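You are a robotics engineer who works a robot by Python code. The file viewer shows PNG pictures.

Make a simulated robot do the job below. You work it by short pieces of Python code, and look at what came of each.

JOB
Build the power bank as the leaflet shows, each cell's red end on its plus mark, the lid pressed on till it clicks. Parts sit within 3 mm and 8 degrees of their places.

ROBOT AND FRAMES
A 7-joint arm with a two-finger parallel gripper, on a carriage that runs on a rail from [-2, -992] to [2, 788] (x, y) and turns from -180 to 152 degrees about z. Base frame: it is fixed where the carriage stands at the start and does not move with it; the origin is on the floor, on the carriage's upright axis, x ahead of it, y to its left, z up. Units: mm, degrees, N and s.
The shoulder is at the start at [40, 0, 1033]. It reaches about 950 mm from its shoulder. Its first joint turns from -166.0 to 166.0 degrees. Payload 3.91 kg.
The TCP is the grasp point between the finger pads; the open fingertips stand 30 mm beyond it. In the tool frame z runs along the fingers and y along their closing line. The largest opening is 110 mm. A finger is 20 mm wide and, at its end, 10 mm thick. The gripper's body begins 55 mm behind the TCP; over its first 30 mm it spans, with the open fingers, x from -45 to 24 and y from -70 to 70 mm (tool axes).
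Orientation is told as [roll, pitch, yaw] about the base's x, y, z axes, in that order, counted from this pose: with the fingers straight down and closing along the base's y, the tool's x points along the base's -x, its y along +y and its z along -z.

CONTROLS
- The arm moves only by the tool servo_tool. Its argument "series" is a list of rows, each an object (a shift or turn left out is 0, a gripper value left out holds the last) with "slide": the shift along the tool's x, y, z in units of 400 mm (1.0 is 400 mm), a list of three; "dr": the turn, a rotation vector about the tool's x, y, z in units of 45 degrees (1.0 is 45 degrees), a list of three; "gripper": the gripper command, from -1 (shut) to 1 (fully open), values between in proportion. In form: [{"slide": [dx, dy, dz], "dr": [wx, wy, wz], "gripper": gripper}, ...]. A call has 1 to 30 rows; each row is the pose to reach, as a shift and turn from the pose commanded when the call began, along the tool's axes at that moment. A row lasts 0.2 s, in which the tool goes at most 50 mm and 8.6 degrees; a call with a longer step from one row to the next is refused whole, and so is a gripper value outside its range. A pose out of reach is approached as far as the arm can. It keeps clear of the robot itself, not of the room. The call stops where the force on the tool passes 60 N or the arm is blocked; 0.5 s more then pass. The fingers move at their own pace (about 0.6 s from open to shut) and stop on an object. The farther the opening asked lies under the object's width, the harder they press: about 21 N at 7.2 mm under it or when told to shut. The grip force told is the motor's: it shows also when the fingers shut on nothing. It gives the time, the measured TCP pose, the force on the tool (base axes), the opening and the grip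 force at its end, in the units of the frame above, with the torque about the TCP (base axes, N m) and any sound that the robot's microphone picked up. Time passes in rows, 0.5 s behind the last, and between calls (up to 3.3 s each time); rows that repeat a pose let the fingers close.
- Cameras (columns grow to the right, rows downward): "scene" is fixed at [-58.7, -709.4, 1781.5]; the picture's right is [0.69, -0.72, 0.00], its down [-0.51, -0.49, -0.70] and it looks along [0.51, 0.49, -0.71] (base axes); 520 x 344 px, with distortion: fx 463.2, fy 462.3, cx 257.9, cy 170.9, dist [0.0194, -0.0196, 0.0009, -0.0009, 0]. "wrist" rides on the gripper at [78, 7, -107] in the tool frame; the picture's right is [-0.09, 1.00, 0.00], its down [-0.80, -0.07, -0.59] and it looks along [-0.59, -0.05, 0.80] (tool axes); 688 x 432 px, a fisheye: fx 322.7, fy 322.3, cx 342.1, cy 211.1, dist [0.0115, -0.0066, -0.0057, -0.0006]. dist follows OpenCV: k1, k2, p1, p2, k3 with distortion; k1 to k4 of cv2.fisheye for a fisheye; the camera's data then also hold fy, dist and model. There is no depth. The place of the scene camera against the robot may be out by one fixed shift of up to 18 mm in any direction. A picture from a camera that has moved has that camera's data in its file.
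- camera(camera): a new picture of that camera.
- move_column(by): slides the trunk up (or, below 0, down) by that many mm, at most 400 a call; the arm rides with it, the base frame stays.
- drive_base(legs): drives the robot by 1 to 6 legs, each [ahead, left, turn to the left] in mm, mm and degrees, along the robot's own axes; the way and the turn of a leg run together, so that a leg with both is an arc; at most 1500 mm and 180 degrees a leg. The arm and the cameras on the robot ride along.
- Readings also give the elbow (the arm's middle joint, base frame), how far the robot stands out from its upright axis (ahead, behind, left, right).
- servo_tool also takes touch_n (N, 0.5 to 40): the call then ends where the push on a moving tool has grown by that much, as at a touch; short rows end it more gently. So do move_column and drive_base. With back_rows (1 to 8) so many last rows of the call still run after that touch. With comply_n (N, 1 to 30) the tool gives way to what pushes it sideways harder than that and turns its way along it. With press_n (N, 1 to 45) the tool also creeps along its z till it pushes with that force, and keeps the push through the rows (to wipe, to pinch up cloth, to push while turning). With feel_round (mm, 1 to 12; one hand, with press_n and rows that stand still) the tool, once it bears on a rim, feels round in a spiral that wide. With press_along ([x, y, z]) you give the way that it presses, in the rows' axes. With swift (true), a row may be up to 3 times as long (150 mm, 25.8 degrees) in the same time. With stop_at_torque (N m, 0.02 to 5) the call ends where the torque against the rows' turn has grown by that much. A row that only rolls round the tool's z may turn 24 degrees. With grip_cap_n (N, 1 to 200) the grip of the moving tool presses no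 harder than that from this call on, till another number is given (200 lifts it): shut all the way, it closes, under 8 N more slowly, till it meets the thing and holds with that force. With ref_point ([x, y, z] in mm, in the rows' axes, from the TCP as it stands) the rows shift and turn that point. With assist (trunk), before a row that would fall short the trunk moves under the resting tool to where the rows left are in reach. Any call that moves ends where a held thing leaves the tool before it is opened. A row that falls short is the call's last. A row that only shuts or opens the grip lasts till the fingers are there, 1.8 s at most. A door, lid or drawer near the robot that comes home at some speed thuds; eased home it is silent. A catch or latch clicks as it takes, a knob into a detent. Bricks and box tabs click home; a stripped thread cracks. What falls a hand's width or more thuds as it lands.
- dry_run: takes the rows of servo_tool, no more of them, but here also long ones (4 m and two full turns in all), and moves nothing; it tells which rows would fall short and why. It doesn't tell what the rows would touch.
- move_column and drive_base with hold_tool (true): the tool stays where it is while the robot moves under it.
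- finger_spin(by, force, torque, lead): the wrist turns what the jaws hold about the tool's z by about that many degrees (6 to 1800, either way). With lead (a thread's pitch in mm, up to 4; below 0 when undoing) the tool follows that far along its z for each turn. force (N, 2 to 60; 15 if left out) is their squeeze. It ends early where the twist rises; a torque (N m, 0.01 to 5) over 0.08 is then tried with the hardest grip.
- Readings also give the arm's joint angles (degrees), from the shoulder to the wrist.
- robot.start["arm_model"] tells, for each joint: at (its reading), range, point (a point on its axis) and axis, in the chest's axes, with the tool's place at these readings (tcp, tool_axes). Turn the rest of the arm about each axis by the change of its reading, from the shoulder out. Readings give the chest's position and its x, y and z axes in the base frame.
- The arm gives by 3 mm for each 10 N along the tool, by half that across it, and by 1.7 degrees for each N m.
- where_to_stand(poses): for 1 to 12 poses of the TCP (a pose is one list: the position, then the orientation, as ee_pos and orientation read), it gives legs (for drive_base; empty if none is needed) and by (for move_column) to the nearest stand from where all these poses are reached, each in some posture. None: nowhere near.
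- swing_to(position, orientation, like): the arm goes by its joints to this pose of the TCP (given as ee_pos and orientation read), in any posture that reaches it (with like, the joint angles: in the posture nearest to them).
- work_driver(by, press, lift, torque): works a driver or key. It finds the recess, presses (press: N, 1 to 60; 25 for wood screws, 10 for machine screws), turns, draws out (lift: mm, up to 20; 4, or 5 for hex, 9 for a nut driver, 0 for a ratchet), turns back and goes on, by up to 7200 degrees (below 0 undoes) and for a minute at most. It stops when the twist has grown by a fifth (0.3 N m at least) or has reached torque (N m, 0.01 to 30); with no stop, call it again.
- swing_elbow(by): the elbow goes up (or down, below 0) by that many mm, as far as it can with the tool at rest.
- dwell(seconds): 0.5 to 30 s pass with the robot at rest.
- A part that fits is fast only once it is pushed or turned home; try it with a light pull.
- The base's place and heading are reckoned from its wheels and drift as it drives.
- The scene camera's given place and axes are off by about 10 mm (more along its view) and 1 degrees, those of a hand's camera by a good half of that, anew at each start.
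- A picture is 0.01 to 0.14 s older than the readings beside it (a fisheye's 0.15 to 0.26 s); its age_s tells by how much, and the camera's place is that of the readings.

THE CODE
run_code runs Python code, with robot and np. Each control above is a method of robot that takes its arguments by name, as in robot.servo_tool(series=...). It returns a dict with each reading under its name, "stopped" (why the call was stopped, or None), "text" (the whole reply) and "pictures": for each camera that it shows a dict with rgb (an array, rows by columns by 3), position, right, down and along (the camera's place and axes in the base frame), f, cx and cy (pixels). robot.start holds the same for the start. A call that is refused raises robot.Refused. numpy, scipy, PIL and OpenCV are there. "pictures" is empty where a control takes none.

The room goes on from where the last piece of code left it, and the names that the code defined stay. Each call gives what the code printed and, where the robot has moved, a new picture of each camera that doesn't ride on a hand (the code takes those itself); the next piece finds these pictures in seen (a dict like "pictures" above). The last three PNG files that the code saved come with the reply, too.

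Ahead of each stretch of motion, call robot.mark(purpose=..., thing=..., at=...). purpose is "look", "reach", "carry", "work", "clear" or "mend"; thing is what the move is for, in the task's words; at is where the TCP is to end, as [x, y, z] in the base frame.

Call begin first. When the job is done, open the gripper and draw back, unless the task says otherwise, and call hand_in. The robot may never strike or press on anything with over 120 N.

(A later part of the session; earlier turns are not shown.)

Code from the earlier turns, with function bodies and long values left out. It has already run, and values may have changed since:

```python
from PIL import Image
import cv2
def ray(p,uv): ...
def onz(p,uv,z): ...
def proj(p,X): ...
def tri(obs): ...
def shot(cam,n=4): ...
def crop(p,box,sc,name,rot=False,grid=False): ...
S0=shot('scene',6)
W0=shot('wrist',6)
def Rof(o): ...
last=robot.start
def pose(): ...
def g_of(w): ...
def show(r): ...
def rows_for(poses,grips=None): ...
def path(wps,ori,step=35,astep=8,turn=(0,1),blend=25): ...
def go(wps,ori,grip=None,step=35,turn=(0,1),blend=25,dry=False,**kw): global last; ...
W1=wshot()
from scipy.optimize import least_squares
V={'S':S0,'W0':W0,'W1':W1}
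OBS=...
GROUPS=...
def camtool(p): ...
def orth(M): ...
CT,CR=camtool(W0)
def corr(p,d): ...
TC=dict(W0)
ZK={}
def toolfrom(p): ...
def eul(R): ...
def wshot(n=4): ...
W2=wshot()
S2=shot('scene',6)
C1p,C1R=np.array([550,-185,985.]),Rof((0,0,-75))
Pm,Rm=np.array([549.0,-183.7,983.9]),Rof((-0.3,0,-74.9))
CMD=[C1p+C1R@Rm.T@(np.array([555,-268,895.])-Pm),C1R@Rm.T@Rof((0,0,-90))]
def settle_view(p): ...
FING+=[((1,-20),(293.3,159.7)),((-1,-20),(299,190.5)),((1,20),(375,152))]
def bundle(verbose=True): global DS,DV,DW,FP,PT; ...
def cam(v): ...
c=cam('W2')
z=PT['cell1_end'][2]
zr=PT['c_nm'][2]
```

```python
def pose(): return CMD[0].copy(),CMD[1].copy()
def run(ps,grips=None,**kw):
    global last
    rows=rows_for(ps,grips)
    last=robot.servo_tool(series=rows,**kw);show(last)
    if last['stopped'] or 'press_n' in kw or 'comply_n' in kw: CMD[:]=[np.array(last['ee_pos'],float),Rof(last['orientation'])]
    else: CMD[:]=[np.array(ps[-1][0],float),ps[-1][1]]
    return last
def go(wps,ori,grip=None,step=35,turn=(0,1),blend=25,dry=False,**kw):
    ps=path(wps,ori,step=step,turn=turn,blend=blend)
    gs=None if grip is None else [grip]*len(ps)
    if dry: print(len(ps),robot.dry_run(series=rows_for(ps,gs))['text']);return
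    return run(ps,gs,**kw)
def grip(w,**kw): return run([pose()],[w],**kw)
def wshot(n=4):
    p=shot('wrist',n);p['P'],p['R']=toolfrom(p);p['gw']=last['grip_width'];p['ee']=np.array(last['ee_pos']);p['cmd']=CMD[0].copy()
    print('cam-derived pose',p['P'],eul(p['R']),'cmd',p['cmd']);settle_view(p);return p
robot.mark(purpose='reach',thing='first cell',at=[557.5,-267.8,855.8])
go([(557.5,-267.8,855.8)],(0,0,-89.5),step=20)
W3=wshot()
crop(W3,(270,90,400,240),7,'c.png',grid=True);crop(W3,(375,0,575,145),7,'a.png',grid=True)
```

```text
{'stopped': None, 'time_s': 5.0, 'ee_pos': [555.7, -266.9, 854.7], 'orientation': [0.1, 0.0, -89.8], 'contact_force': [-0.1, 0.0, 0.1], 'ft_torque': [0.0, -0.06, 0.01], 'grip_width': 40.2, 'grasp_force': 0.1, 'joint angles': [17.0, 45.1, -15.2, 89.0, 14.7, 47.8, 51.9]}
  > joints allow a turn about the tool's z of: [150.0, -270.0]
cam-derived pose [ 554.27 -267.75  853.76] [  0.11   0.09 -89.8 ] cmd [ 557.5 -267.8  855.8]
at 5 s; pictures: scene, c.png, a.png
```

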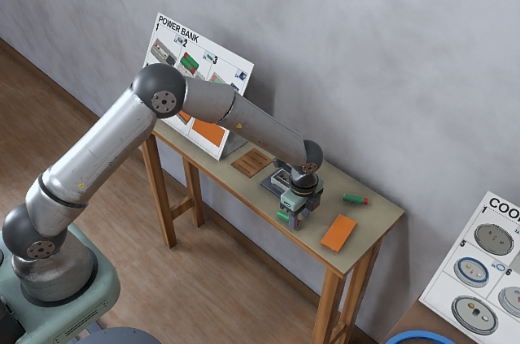

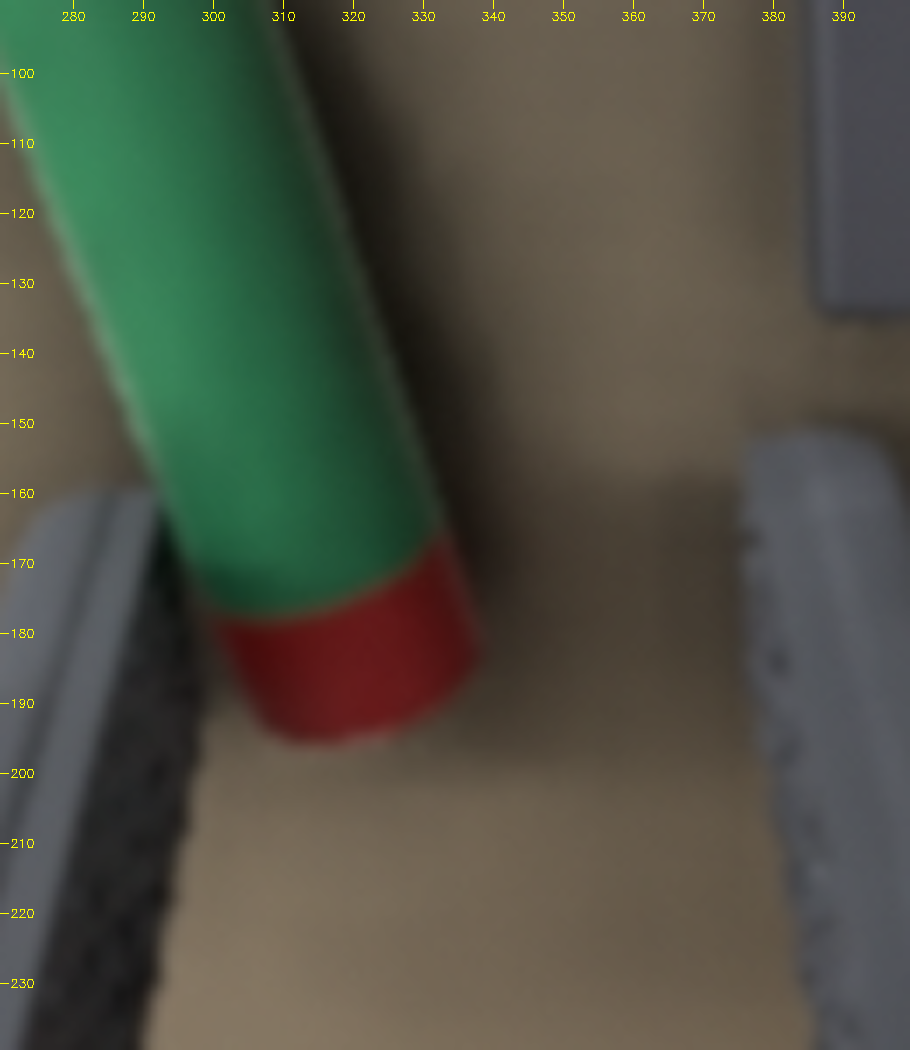

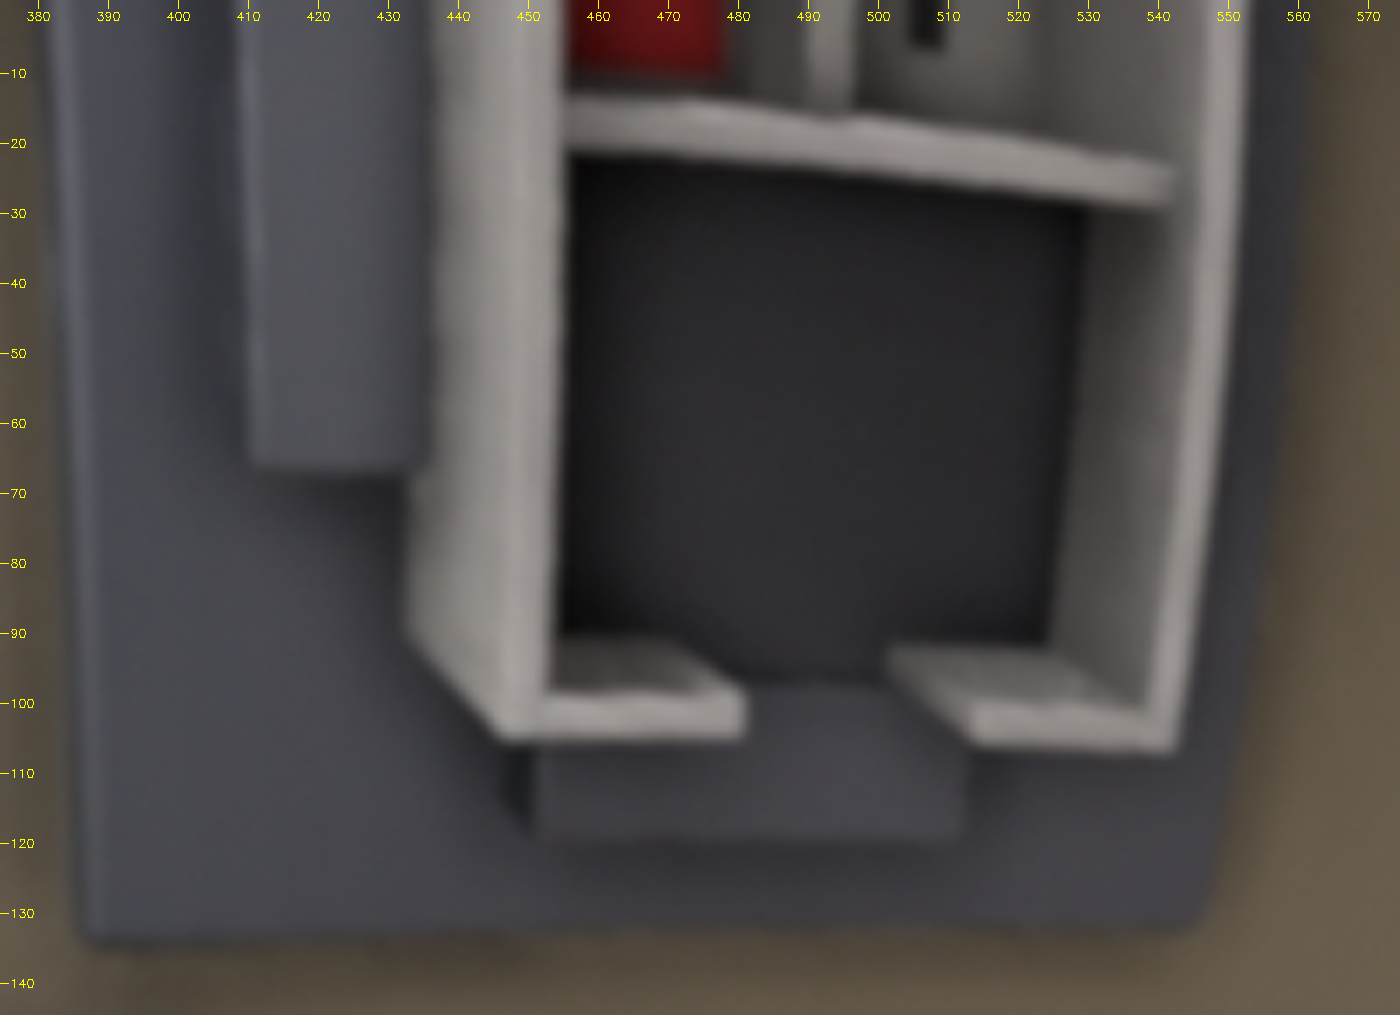

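```python
W3b=wshot();S3=shot('scene',6)
print(np.abs(W3b['rgb'].astype(int)-W3['rgb'])[40:200,240:350].mean())
V['W3']=W3b
for n,uv in {'c_nm':(449.7,101.8),'c_fm':(540.5,104),'p_nm':(386.3,134.7),'p_fm':(546.3,132.8),'fence_nm':(410.3,67.2)}.items(): OBS[n]['W3']=uv
bundle(False)
crop(W3b,(0,0,688,432),2,'a.png');crop(W3b,(230,50,400,210),7,'c.png',grid=True);crop(S3,(250,150,380,260),8,'b.png',grid=True)
```

```text
cam-derived pose [ 554.27 -267.75  853.76] [  0.11   0.09 -89.8 ] cmd [ 557.5 -267.8  855.8]
4.8600568181818184
rms 0.6474003457437016 DW [ 2.52  2.23 -6.39  0.28  0.11  0.02] +- [0.48 0.43 0.95 0.15 0.16 0.12] DS [ 7.96 -7.56  4.81 -0.77 -0.35  0.02] finger [ 9.56 30.01  0.34]
W0 [-0.07  0.11  0.06 -0.01  0.02 -0.08]
W1 [ 0.22 -0.03 -0.35  0.01  0.03  0.01]
W2 [-0.09 -0.01  0.47 -0.   -0.04  0.04]
W3 [-0.21  0.02 -0.08  0.01 -0.01  0.01]
at 5 s; pictures: a.png, c.png, b.png
```

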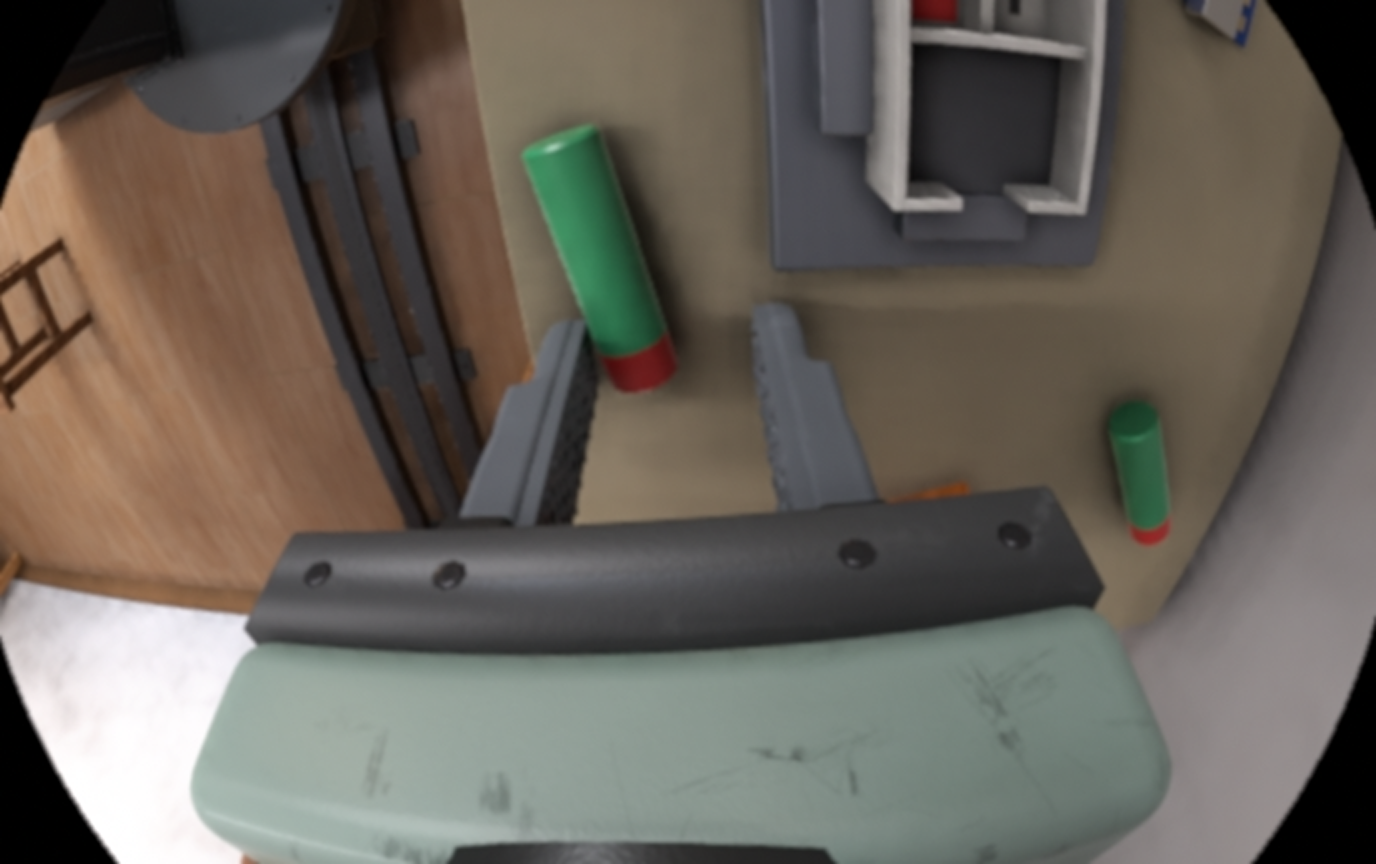

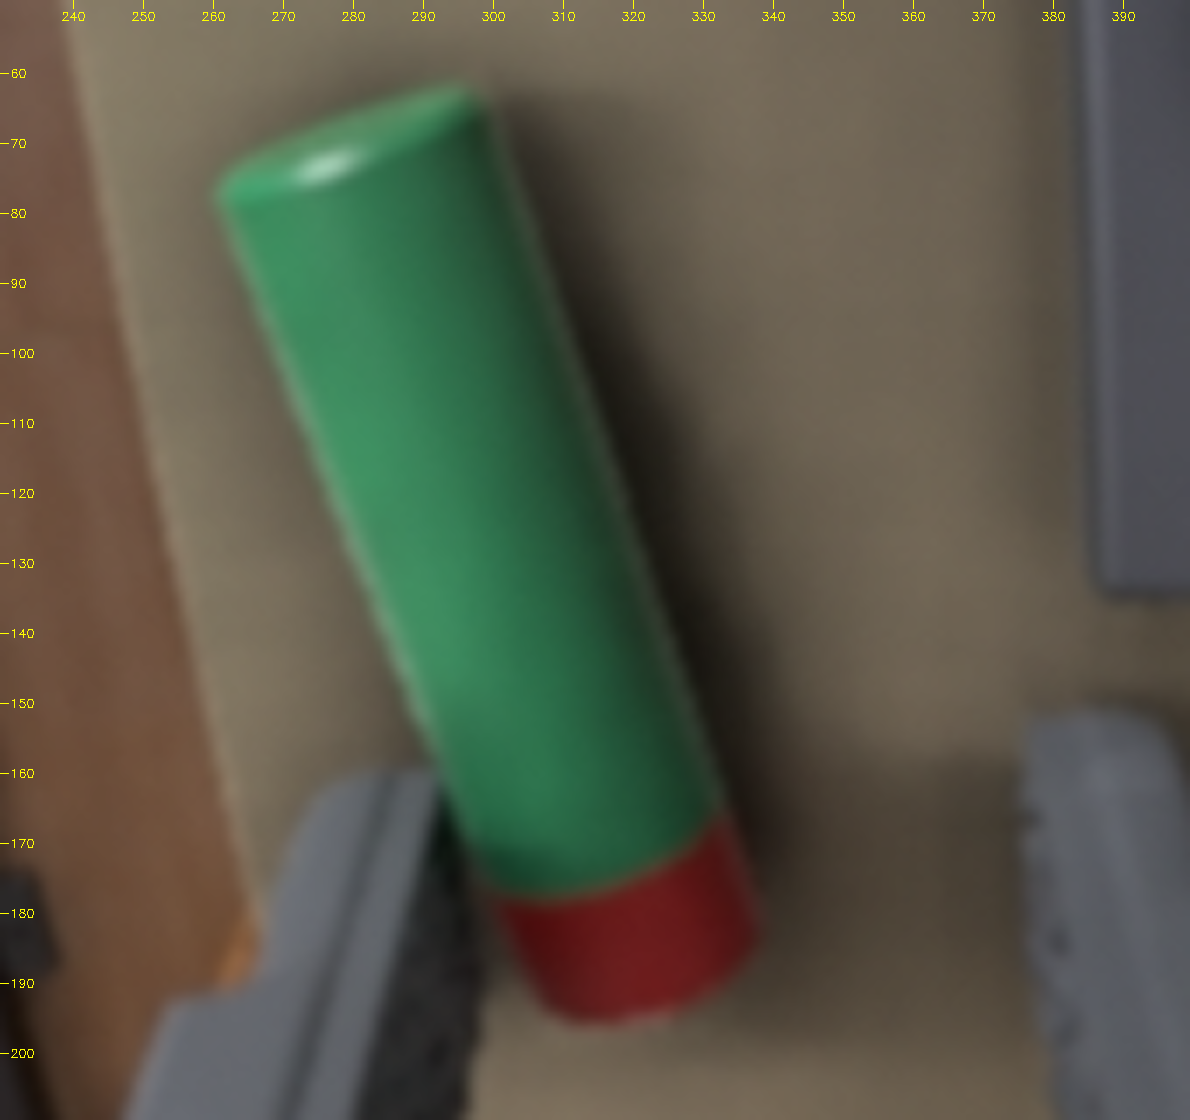

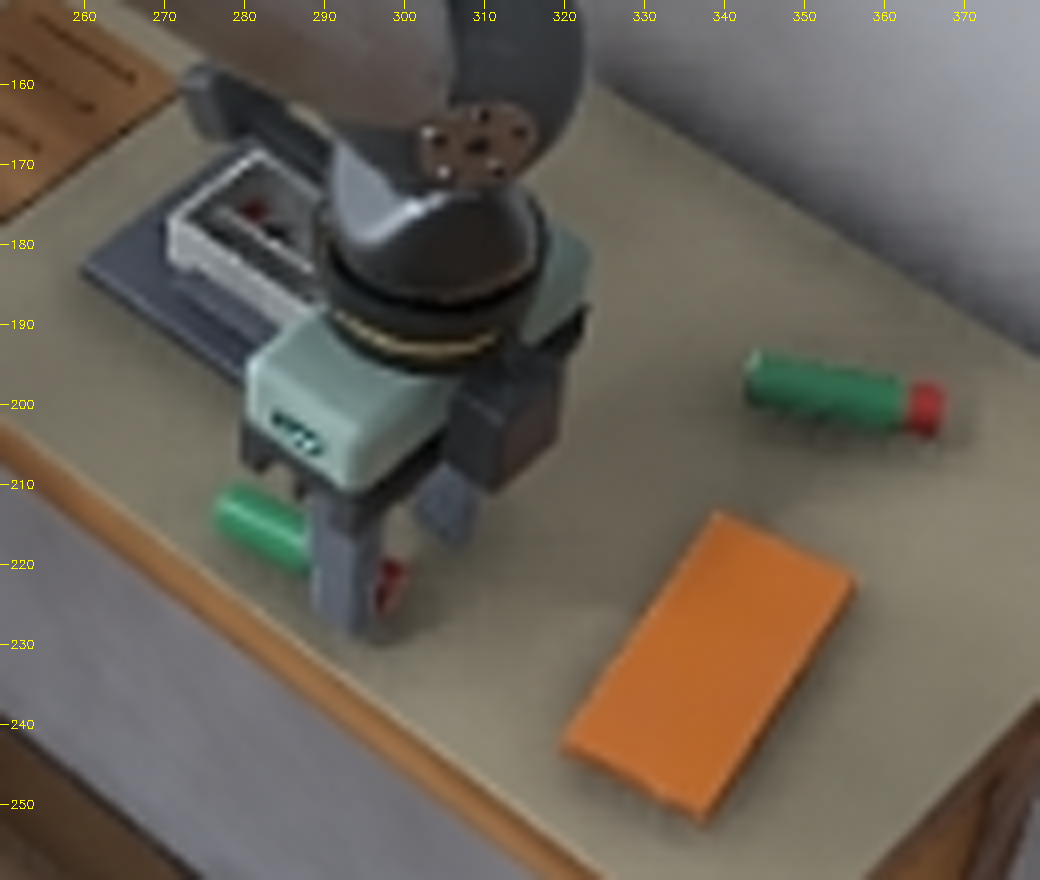

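```python
from scipy.ndimage import map_coordinates,gaussian_filter
def find_edges(p,uv,nrm,rng=3.0,lum=False):
    im=p['rgb'].astype(float)
    if lum: im=im@np.array([[.3],[.59],[.11]])
    t=np.arange(-rng-1,rng+1.01,.25);pts=uv[:,None,:]+t[None,:,None]*nrm[:,None,:]
    prof=np.stack([map_coordinates(im[...,k],[pts[...,1],pts[...,0]],order=3,mode='nearest') for k in range(im.shape[2])],-1)
    g=np.linalg.norm(prof[:,8:]-prof[:,:-8],axis=2);tt=t[4:-4];i=g.argmax(1)
    ok=(i>0)&(i<len(tt)-1)&(g.max(1)>6);i=np.clip(i,1,len(tt)-2);r=np.arange(len(i))
    a,b,c_=g[r,i-1],g[r,i],g[r,i+1];off=tt[i]+.25*.5*(a-c_)/(a-2*b+c_-1e-9)
    return uv+off[:,None]*nrm,ok
def cyl_curves(c,E,yaw,pit,r,L):
    a=np.array([np.cos(np.radians(yaw))*np.cos(np.radians(pit)),np.sin(np.radians(yaw))*np.cos(np.radians(pit)),np.sin(np.radians(pit))])
    v=c['position']-E;v=v-a*(v@a);d=np.linalg.norm(v);u=v/d;w=np.cross(a,u);al=np.arccos(r/d);out=[]
    for s in(1,-1): out.append(E+np.linspace(3,L-13,24)[:,None]*a+r*(np.cos(al)*u+s*np.sin(al)*w))
    th=np.linspace(-1,1,12)[:,None]
    for t,sg in((0,-1),(L,1)):
        facing=sg*((c['position']-E-t*a)@a)>0
        out.append(E+t*a+(r-.5)*((-1 if facing else 1)*np.cos(th)*u+np.sin(th)*w))
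    return out
def edgefit(views,curves,x0,sig,rngs=(3,2,1.5),lum=False,mask=None):
    x0=np.array(x0,float);x=x0.copy();sig=np.array(sig,float)
    for rng in rngs:
        data=[]
        for c in views:
            U=[];N=[]
            for cv in curves(c,x):
                uv=proj(c,cv);t=np.gradient(uv,axis=0);t/=np.linalg.norm(t,axis=1,keepdims=True);U.append(uv);N.append(np.c_[-t[:,1],t[:,0]])
            U=np.vstack(U);N=np.vstack(N);e,ok=find_edges(c,U,N,rng,lum)
            H,Wd=c['rgb'].shape[:2];ok&=(U[:,0]>3)&(U[:,0]<Wd-4)&(U[:,1]>3)&(U[:,1]<H-4)
            if mask is not None: ok&=mask(c,U)
            data.append((e,N,ok))
        def res(x):
            r=[(((proj(c,np.vstack(curves(c,x)))-e)*N).sum(1))[ok]/.4 for c,(e,N,ok) in zip(views,data)]
            return np.concatenate(r+[(x-x0)/sig])
        s=least_squares(res,x,loss='cauchy',f_scale=1.0);x=s.x
    print('edgefit n',sum(d[2].sum() for d in data),'med',np.median(np.abs(s.fun))*.4,x)
    return x
def overlay(c,curves,box,sc,name,col=(255,255,0)):
    x0,y0,x1,y1=box
    im=cv2.resize(c['rgb'][y0:y1,x0:x1],None,fx=sc,fy=sc,interpolation=cv2.INTER_CUBIC)
    for cv in curves:
        uv=(proj(c,cv)-[x0,y0]+.5)*sc-.5
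        cv2.polylines(im,[np.round(uv*16).astype(np.int32)],False,col,1,cv2.LINE_AA,4)
    Image.fromarray(im).save(name)
cylf=lambda c,x:cyl_curves(c,x[:3],x[3],x[4],x[5],x[6])
xa=edgefit([cam('W0'),cam('W1'),cam('W2')],cylf,[*PT['cell1_end'],-89.3,0,8.8,61.7],[3,3,3,3,.01,1,3])
c=cam('W3');e=onz(c,[(279.5,69.5),(321,185)],xa[2]);print(e)
xb=edgefit([c],cylf,[*e[0],np.degrees(np.arctan2(*(e[1]-e[0])[[1,0]])),0,xa[5],xa[6]],[3,3,.01,3,.01,1,3])
ax=np.array([np.cos(np.radians(xb[3])),np.sin(np.radians(xb[3])),0]);print('centre',xb[:3]+ax*31.7, 'tool',W3b['P'])
overlay(c,cylf(c,xb),(230,50,400,210),6,'c.png')
```

```text
edgefit n 213 med 0.21744189215219809 [ 557.32 -235.57  831.07  -89.43   -0.      9.08   61.42]
[[ 537.33 -211.39  831.07]
 [ 548.33 -270.67  831.07]]
edgefit n 70 med 0.06791138413610194 [ 537.29 -210.9   831.07  -79.35   -0.      9.02   61.28]
centre [ 543.15 -242.05  831.07] tool [ 556.22 -267.48  855.01]
at 5 s; pictures: c.png
```

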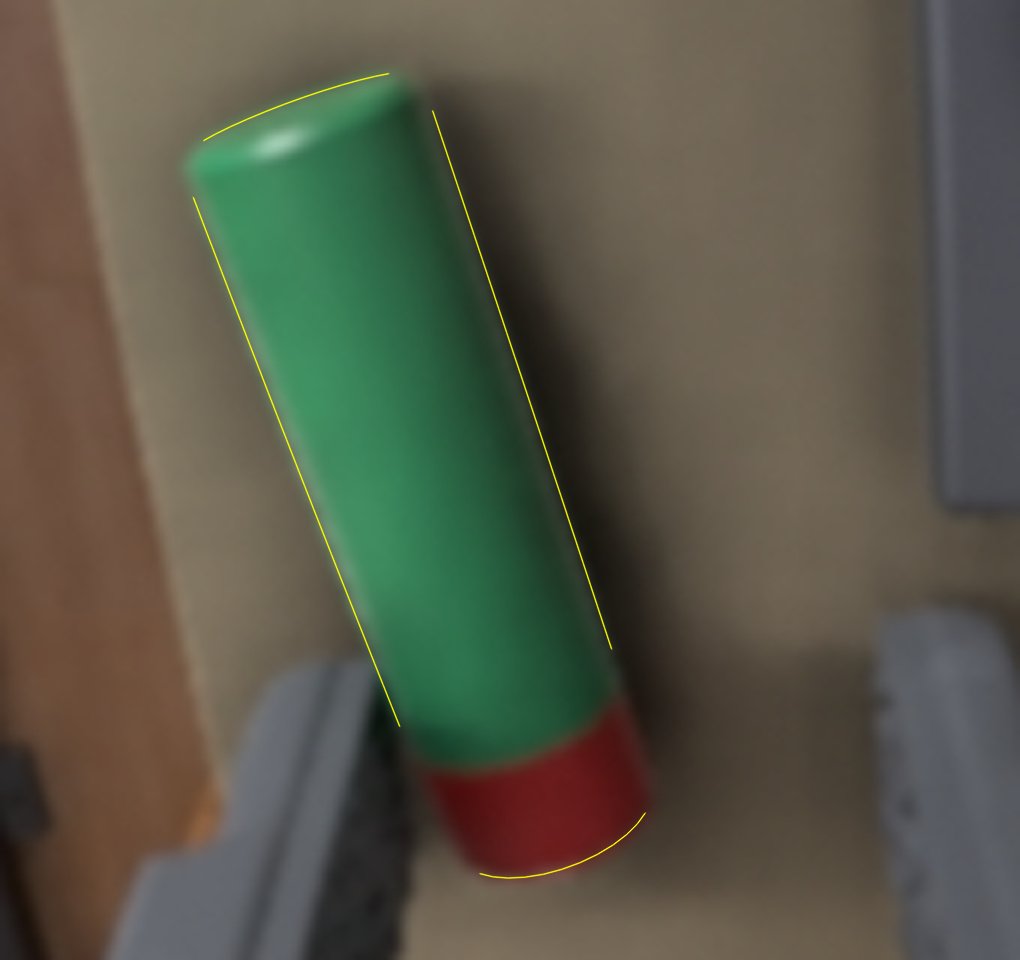

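```python
robot.mark(purpose='mend',thing='first cell',at=[543,-242,856])
go([(549,-264,856.8),(544.4,-242.6,856.8)],(0,0,-79.2),step=15,blend=6)
W4=wshot()
c=corr(W4,DW)
xc=edgefit([c],cylf,xb,[3,3,.01,3,.01,1,3],rngs=(5,3,2))
print('in tool',W4['R'].T@(xc[:3]-W4['P']))
overlay(c,cylf(c,xc),(240,0,600,240),4,'c.png')
```

```text
{'stopped': None, 'time_s': 5.9, 'ee_pos': [543.8, -241.5, 856.7], 'orientation': [0.4, 0.1, -79.1], 'contact_force': [-0.5, 0.6, -0.4], 'ft_torque': [-0.02, -0.03, 0.0], 'grip_width': 40.2, 'grasp_force': 0.1, 'joint angles': [16.6, 42.0, -12.7, 94.4, 12.3, 44.7, 44.3]}
  > joints allow a turn about the tool's z of: [160.0, -270.0]
cam-derived pose [ 543.5  -242.12  856.34] [  0.2    0.03 -78.98] cmd [ 544.4 -242.6  856.8]
edgefit n 68 med 0.1049784166309976 [ 536.74 -209.51  831.07  -78.73   -0.      9.04   60.98]
in tool [33.38 -0.99 25.62]
at 6 s; pictures: scene, c.png
```

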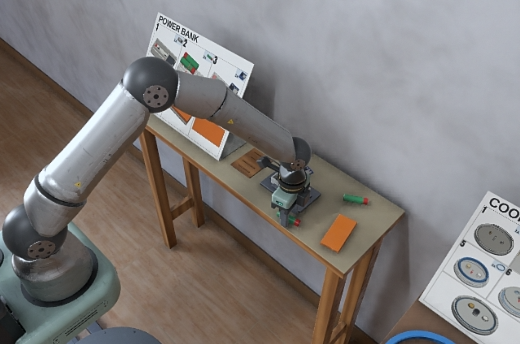

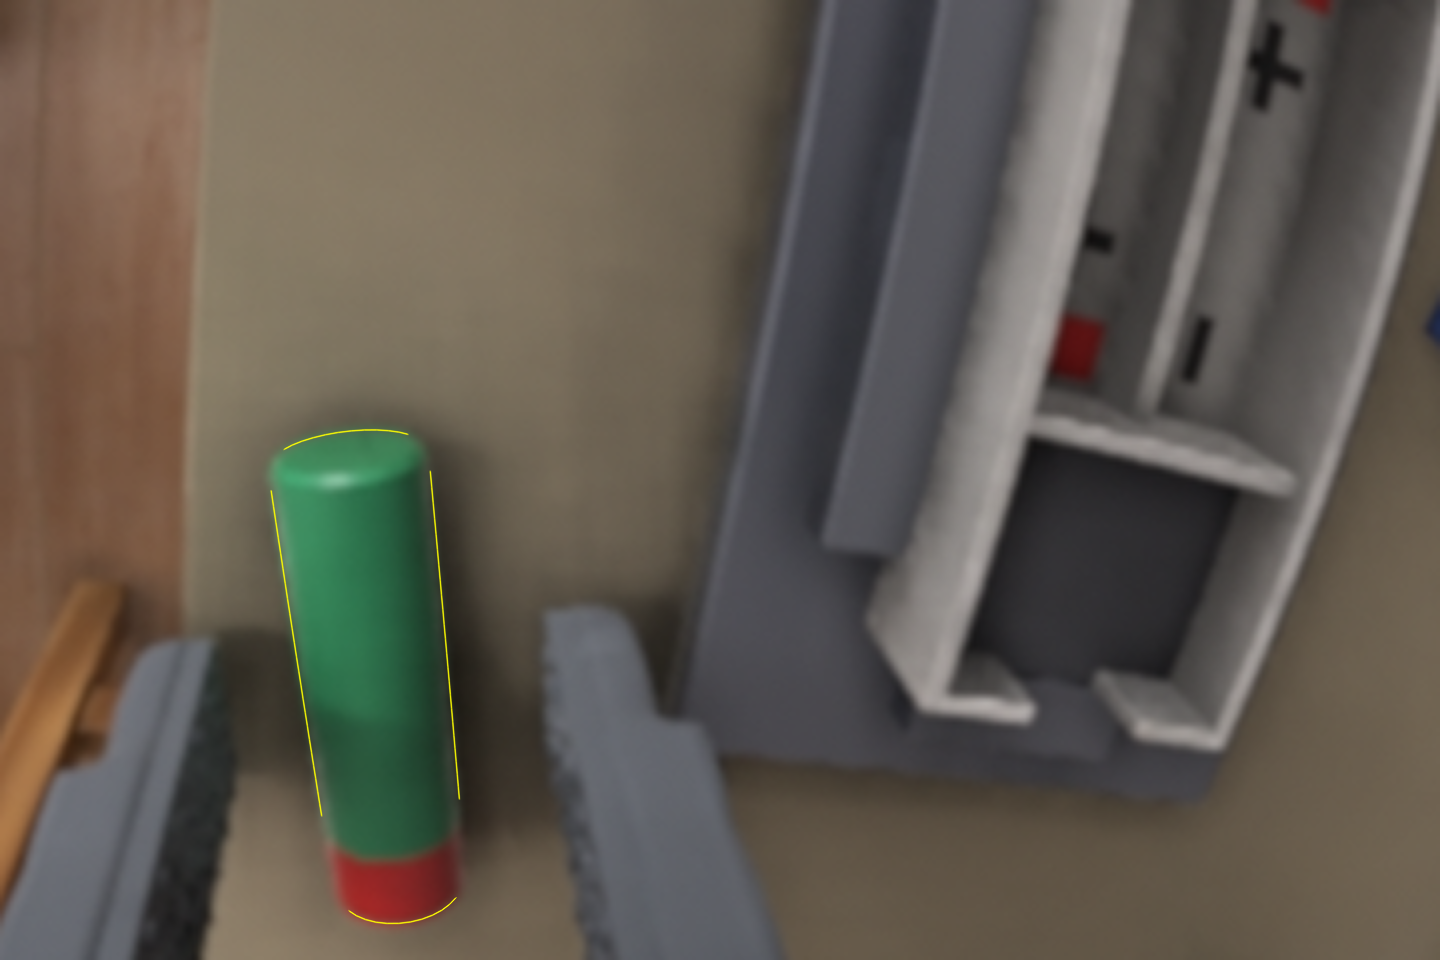

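```python
robot.mark(purpose='reach',thing='first cell',at=[543,-242,856])
grip(0)
W5=wshot();c=corr(W5,DW)
xd=edgefit([c],cylf,xc,[3,3,.01,3,.01,1,3],rngs=(4,3,2))
print('in tool',W5['R'].T@(xd[:3]-W5['P']))
overlay(c,cylf(c,xd),(270,90,410,240),7,'c.png')
```

```text
{'stopped': None, 'time_s': 6.5, 'ee_pos': [543.8, -241.6, 856.7], 'orientation': [0.4, 0.1, -79.1], 'contact_force': [-0.5, -0.7, 0.2], 'ft_torque': [-0.01, 0.03, 0.03], 'grip_width': 16.5, 'grasp_force': 21.0, 'joint angles': [16.6, 42.0, -12.7, 94.4, 12.3, 44.7, 44.3]}
  > mean force: [-0.28, -0.02, -0.56]
  > joints allow a turn about the tool's z of: [160.0, -270.0]
cam-derived pose [ 543.5  -242.19  856.32] [  0.21   0.04 -78.99] cmd [ 544.4 -242.6  856.8]
edgefit n 67 med 0.2782005404708372 [ 538.54 -210.4   831.07  -80.86   -0.      8.99   60.94]
in tool [32.21  0.61 25.63]
at 7 s; pictures: scene, c.png
```

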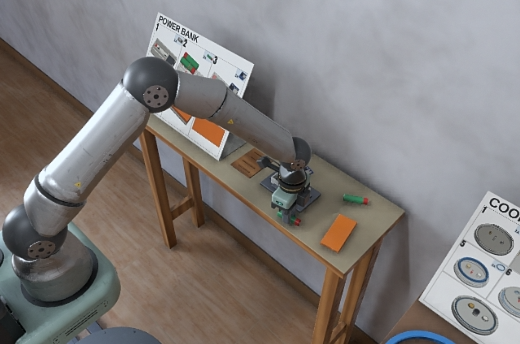

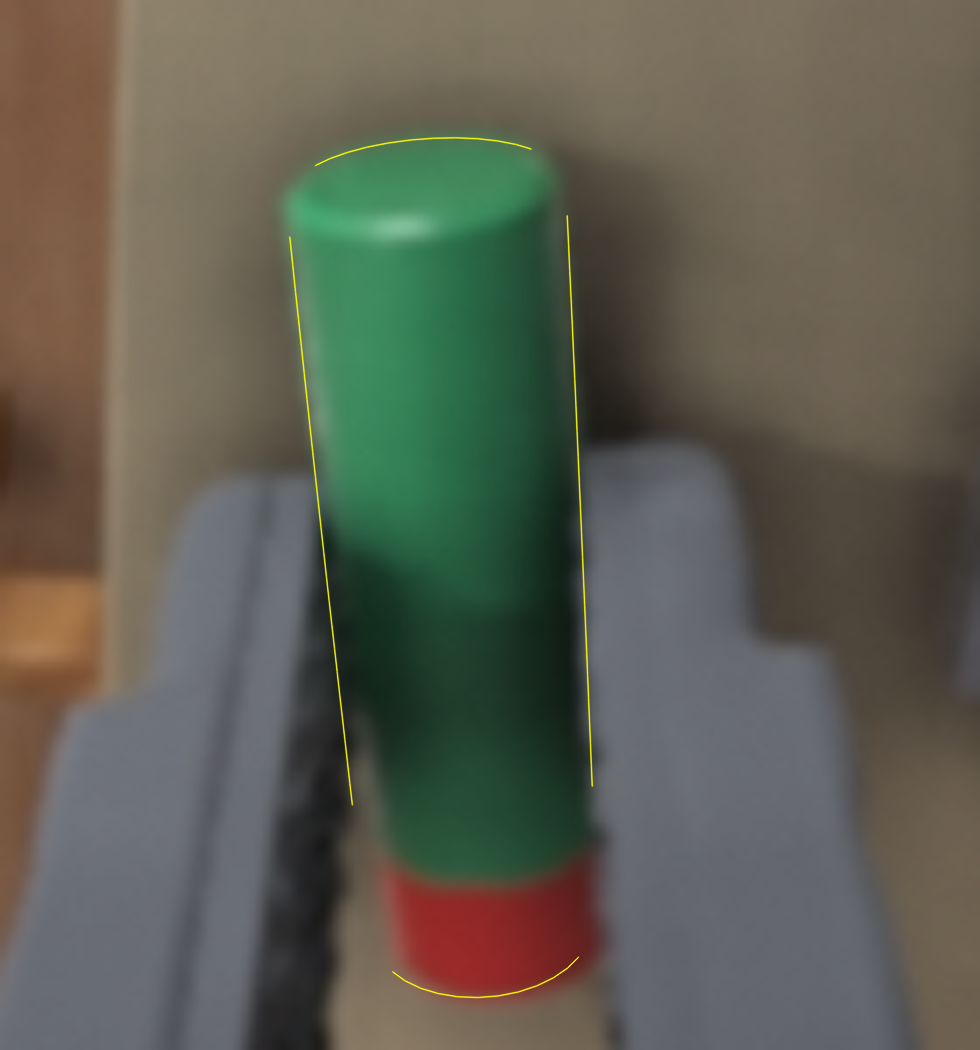

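```python
robot.mark(purpose='carry',thing='first cell',at=[615,-158,882])
go([(544.4,-242.6,905),(616,-158.3,912),(616,-158.3,895)],(0,0,-90.1),step=30,turn=(.2,.8),blend=25)
W6=wshot();c=corr(W6,DW)
crop(W6,(270,70,460,270),6,'a.png',grid=True);crop(W6,(0,0,688,432),2,'b.png')
```

```text
{'stopped': None, 'time_s': 8.2, 'ee_pos': [616.2, -158.0, 892.9], 'orientation': [0.0, 0.0, -90.0], 'contact_force': [0.1, -0.7, -0.4], 'ft_torque': [0.01, -0.03, -0.03], 'grip_width': 16.5, 'grasp_force': 21.3, 'joint angles': [5.0, 43.9, -15.8, 84.1, 13.5, 53.9, 65.4]}
  > joints allow a turn about the tool's z of: [130.0, -280.0]
cam-derived pose [ 615.15 -159.05  894.74] [  0.13   0.03 -89.93] cmd [ 616.  -158.3  895. ]
at 8 s; pictures: scene, a.png, b.png
```

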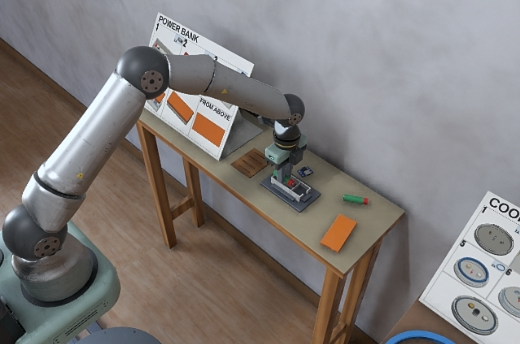

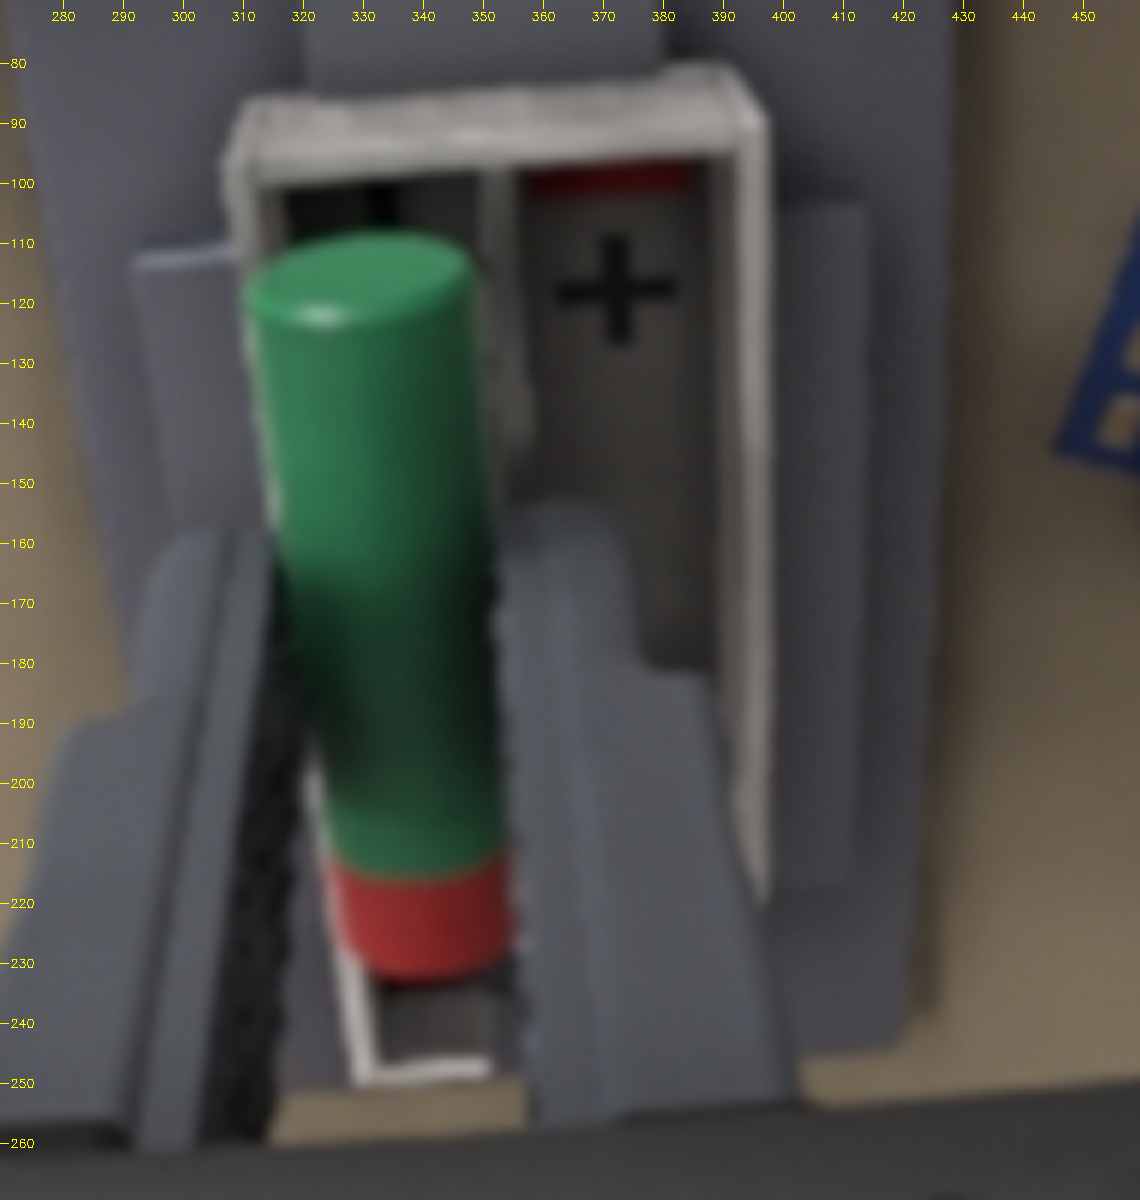

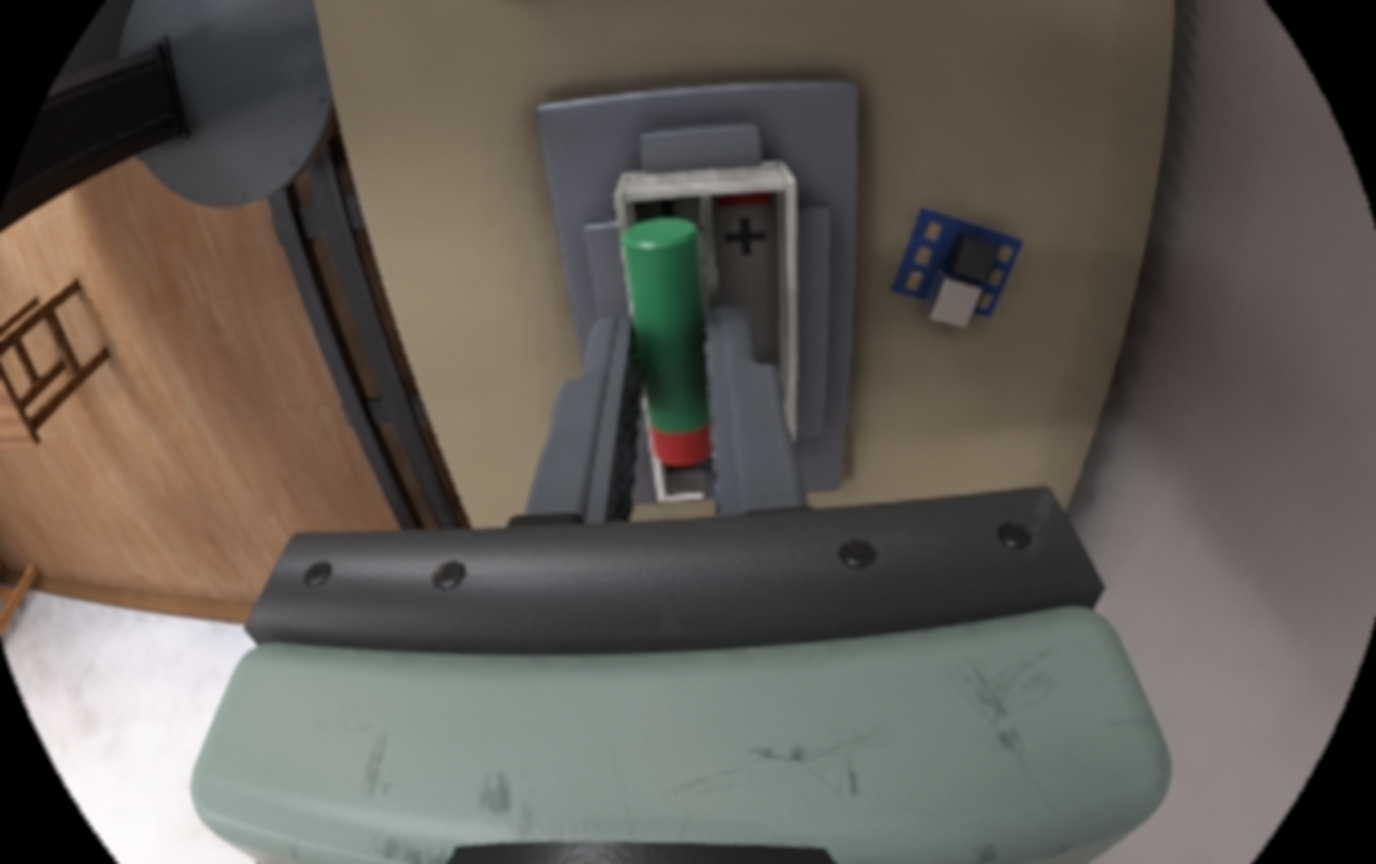

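```python
crop(W6,(435,95,520,172),13,'a.png',grid=True);crop(W6,(260,30,440,130),8,'b.png',grid=True);crop(W4,(430,0,610,210),6,'c.png',grid=True)
```

```text
at 8 s; pictures: a.png, b.png, c.png
```

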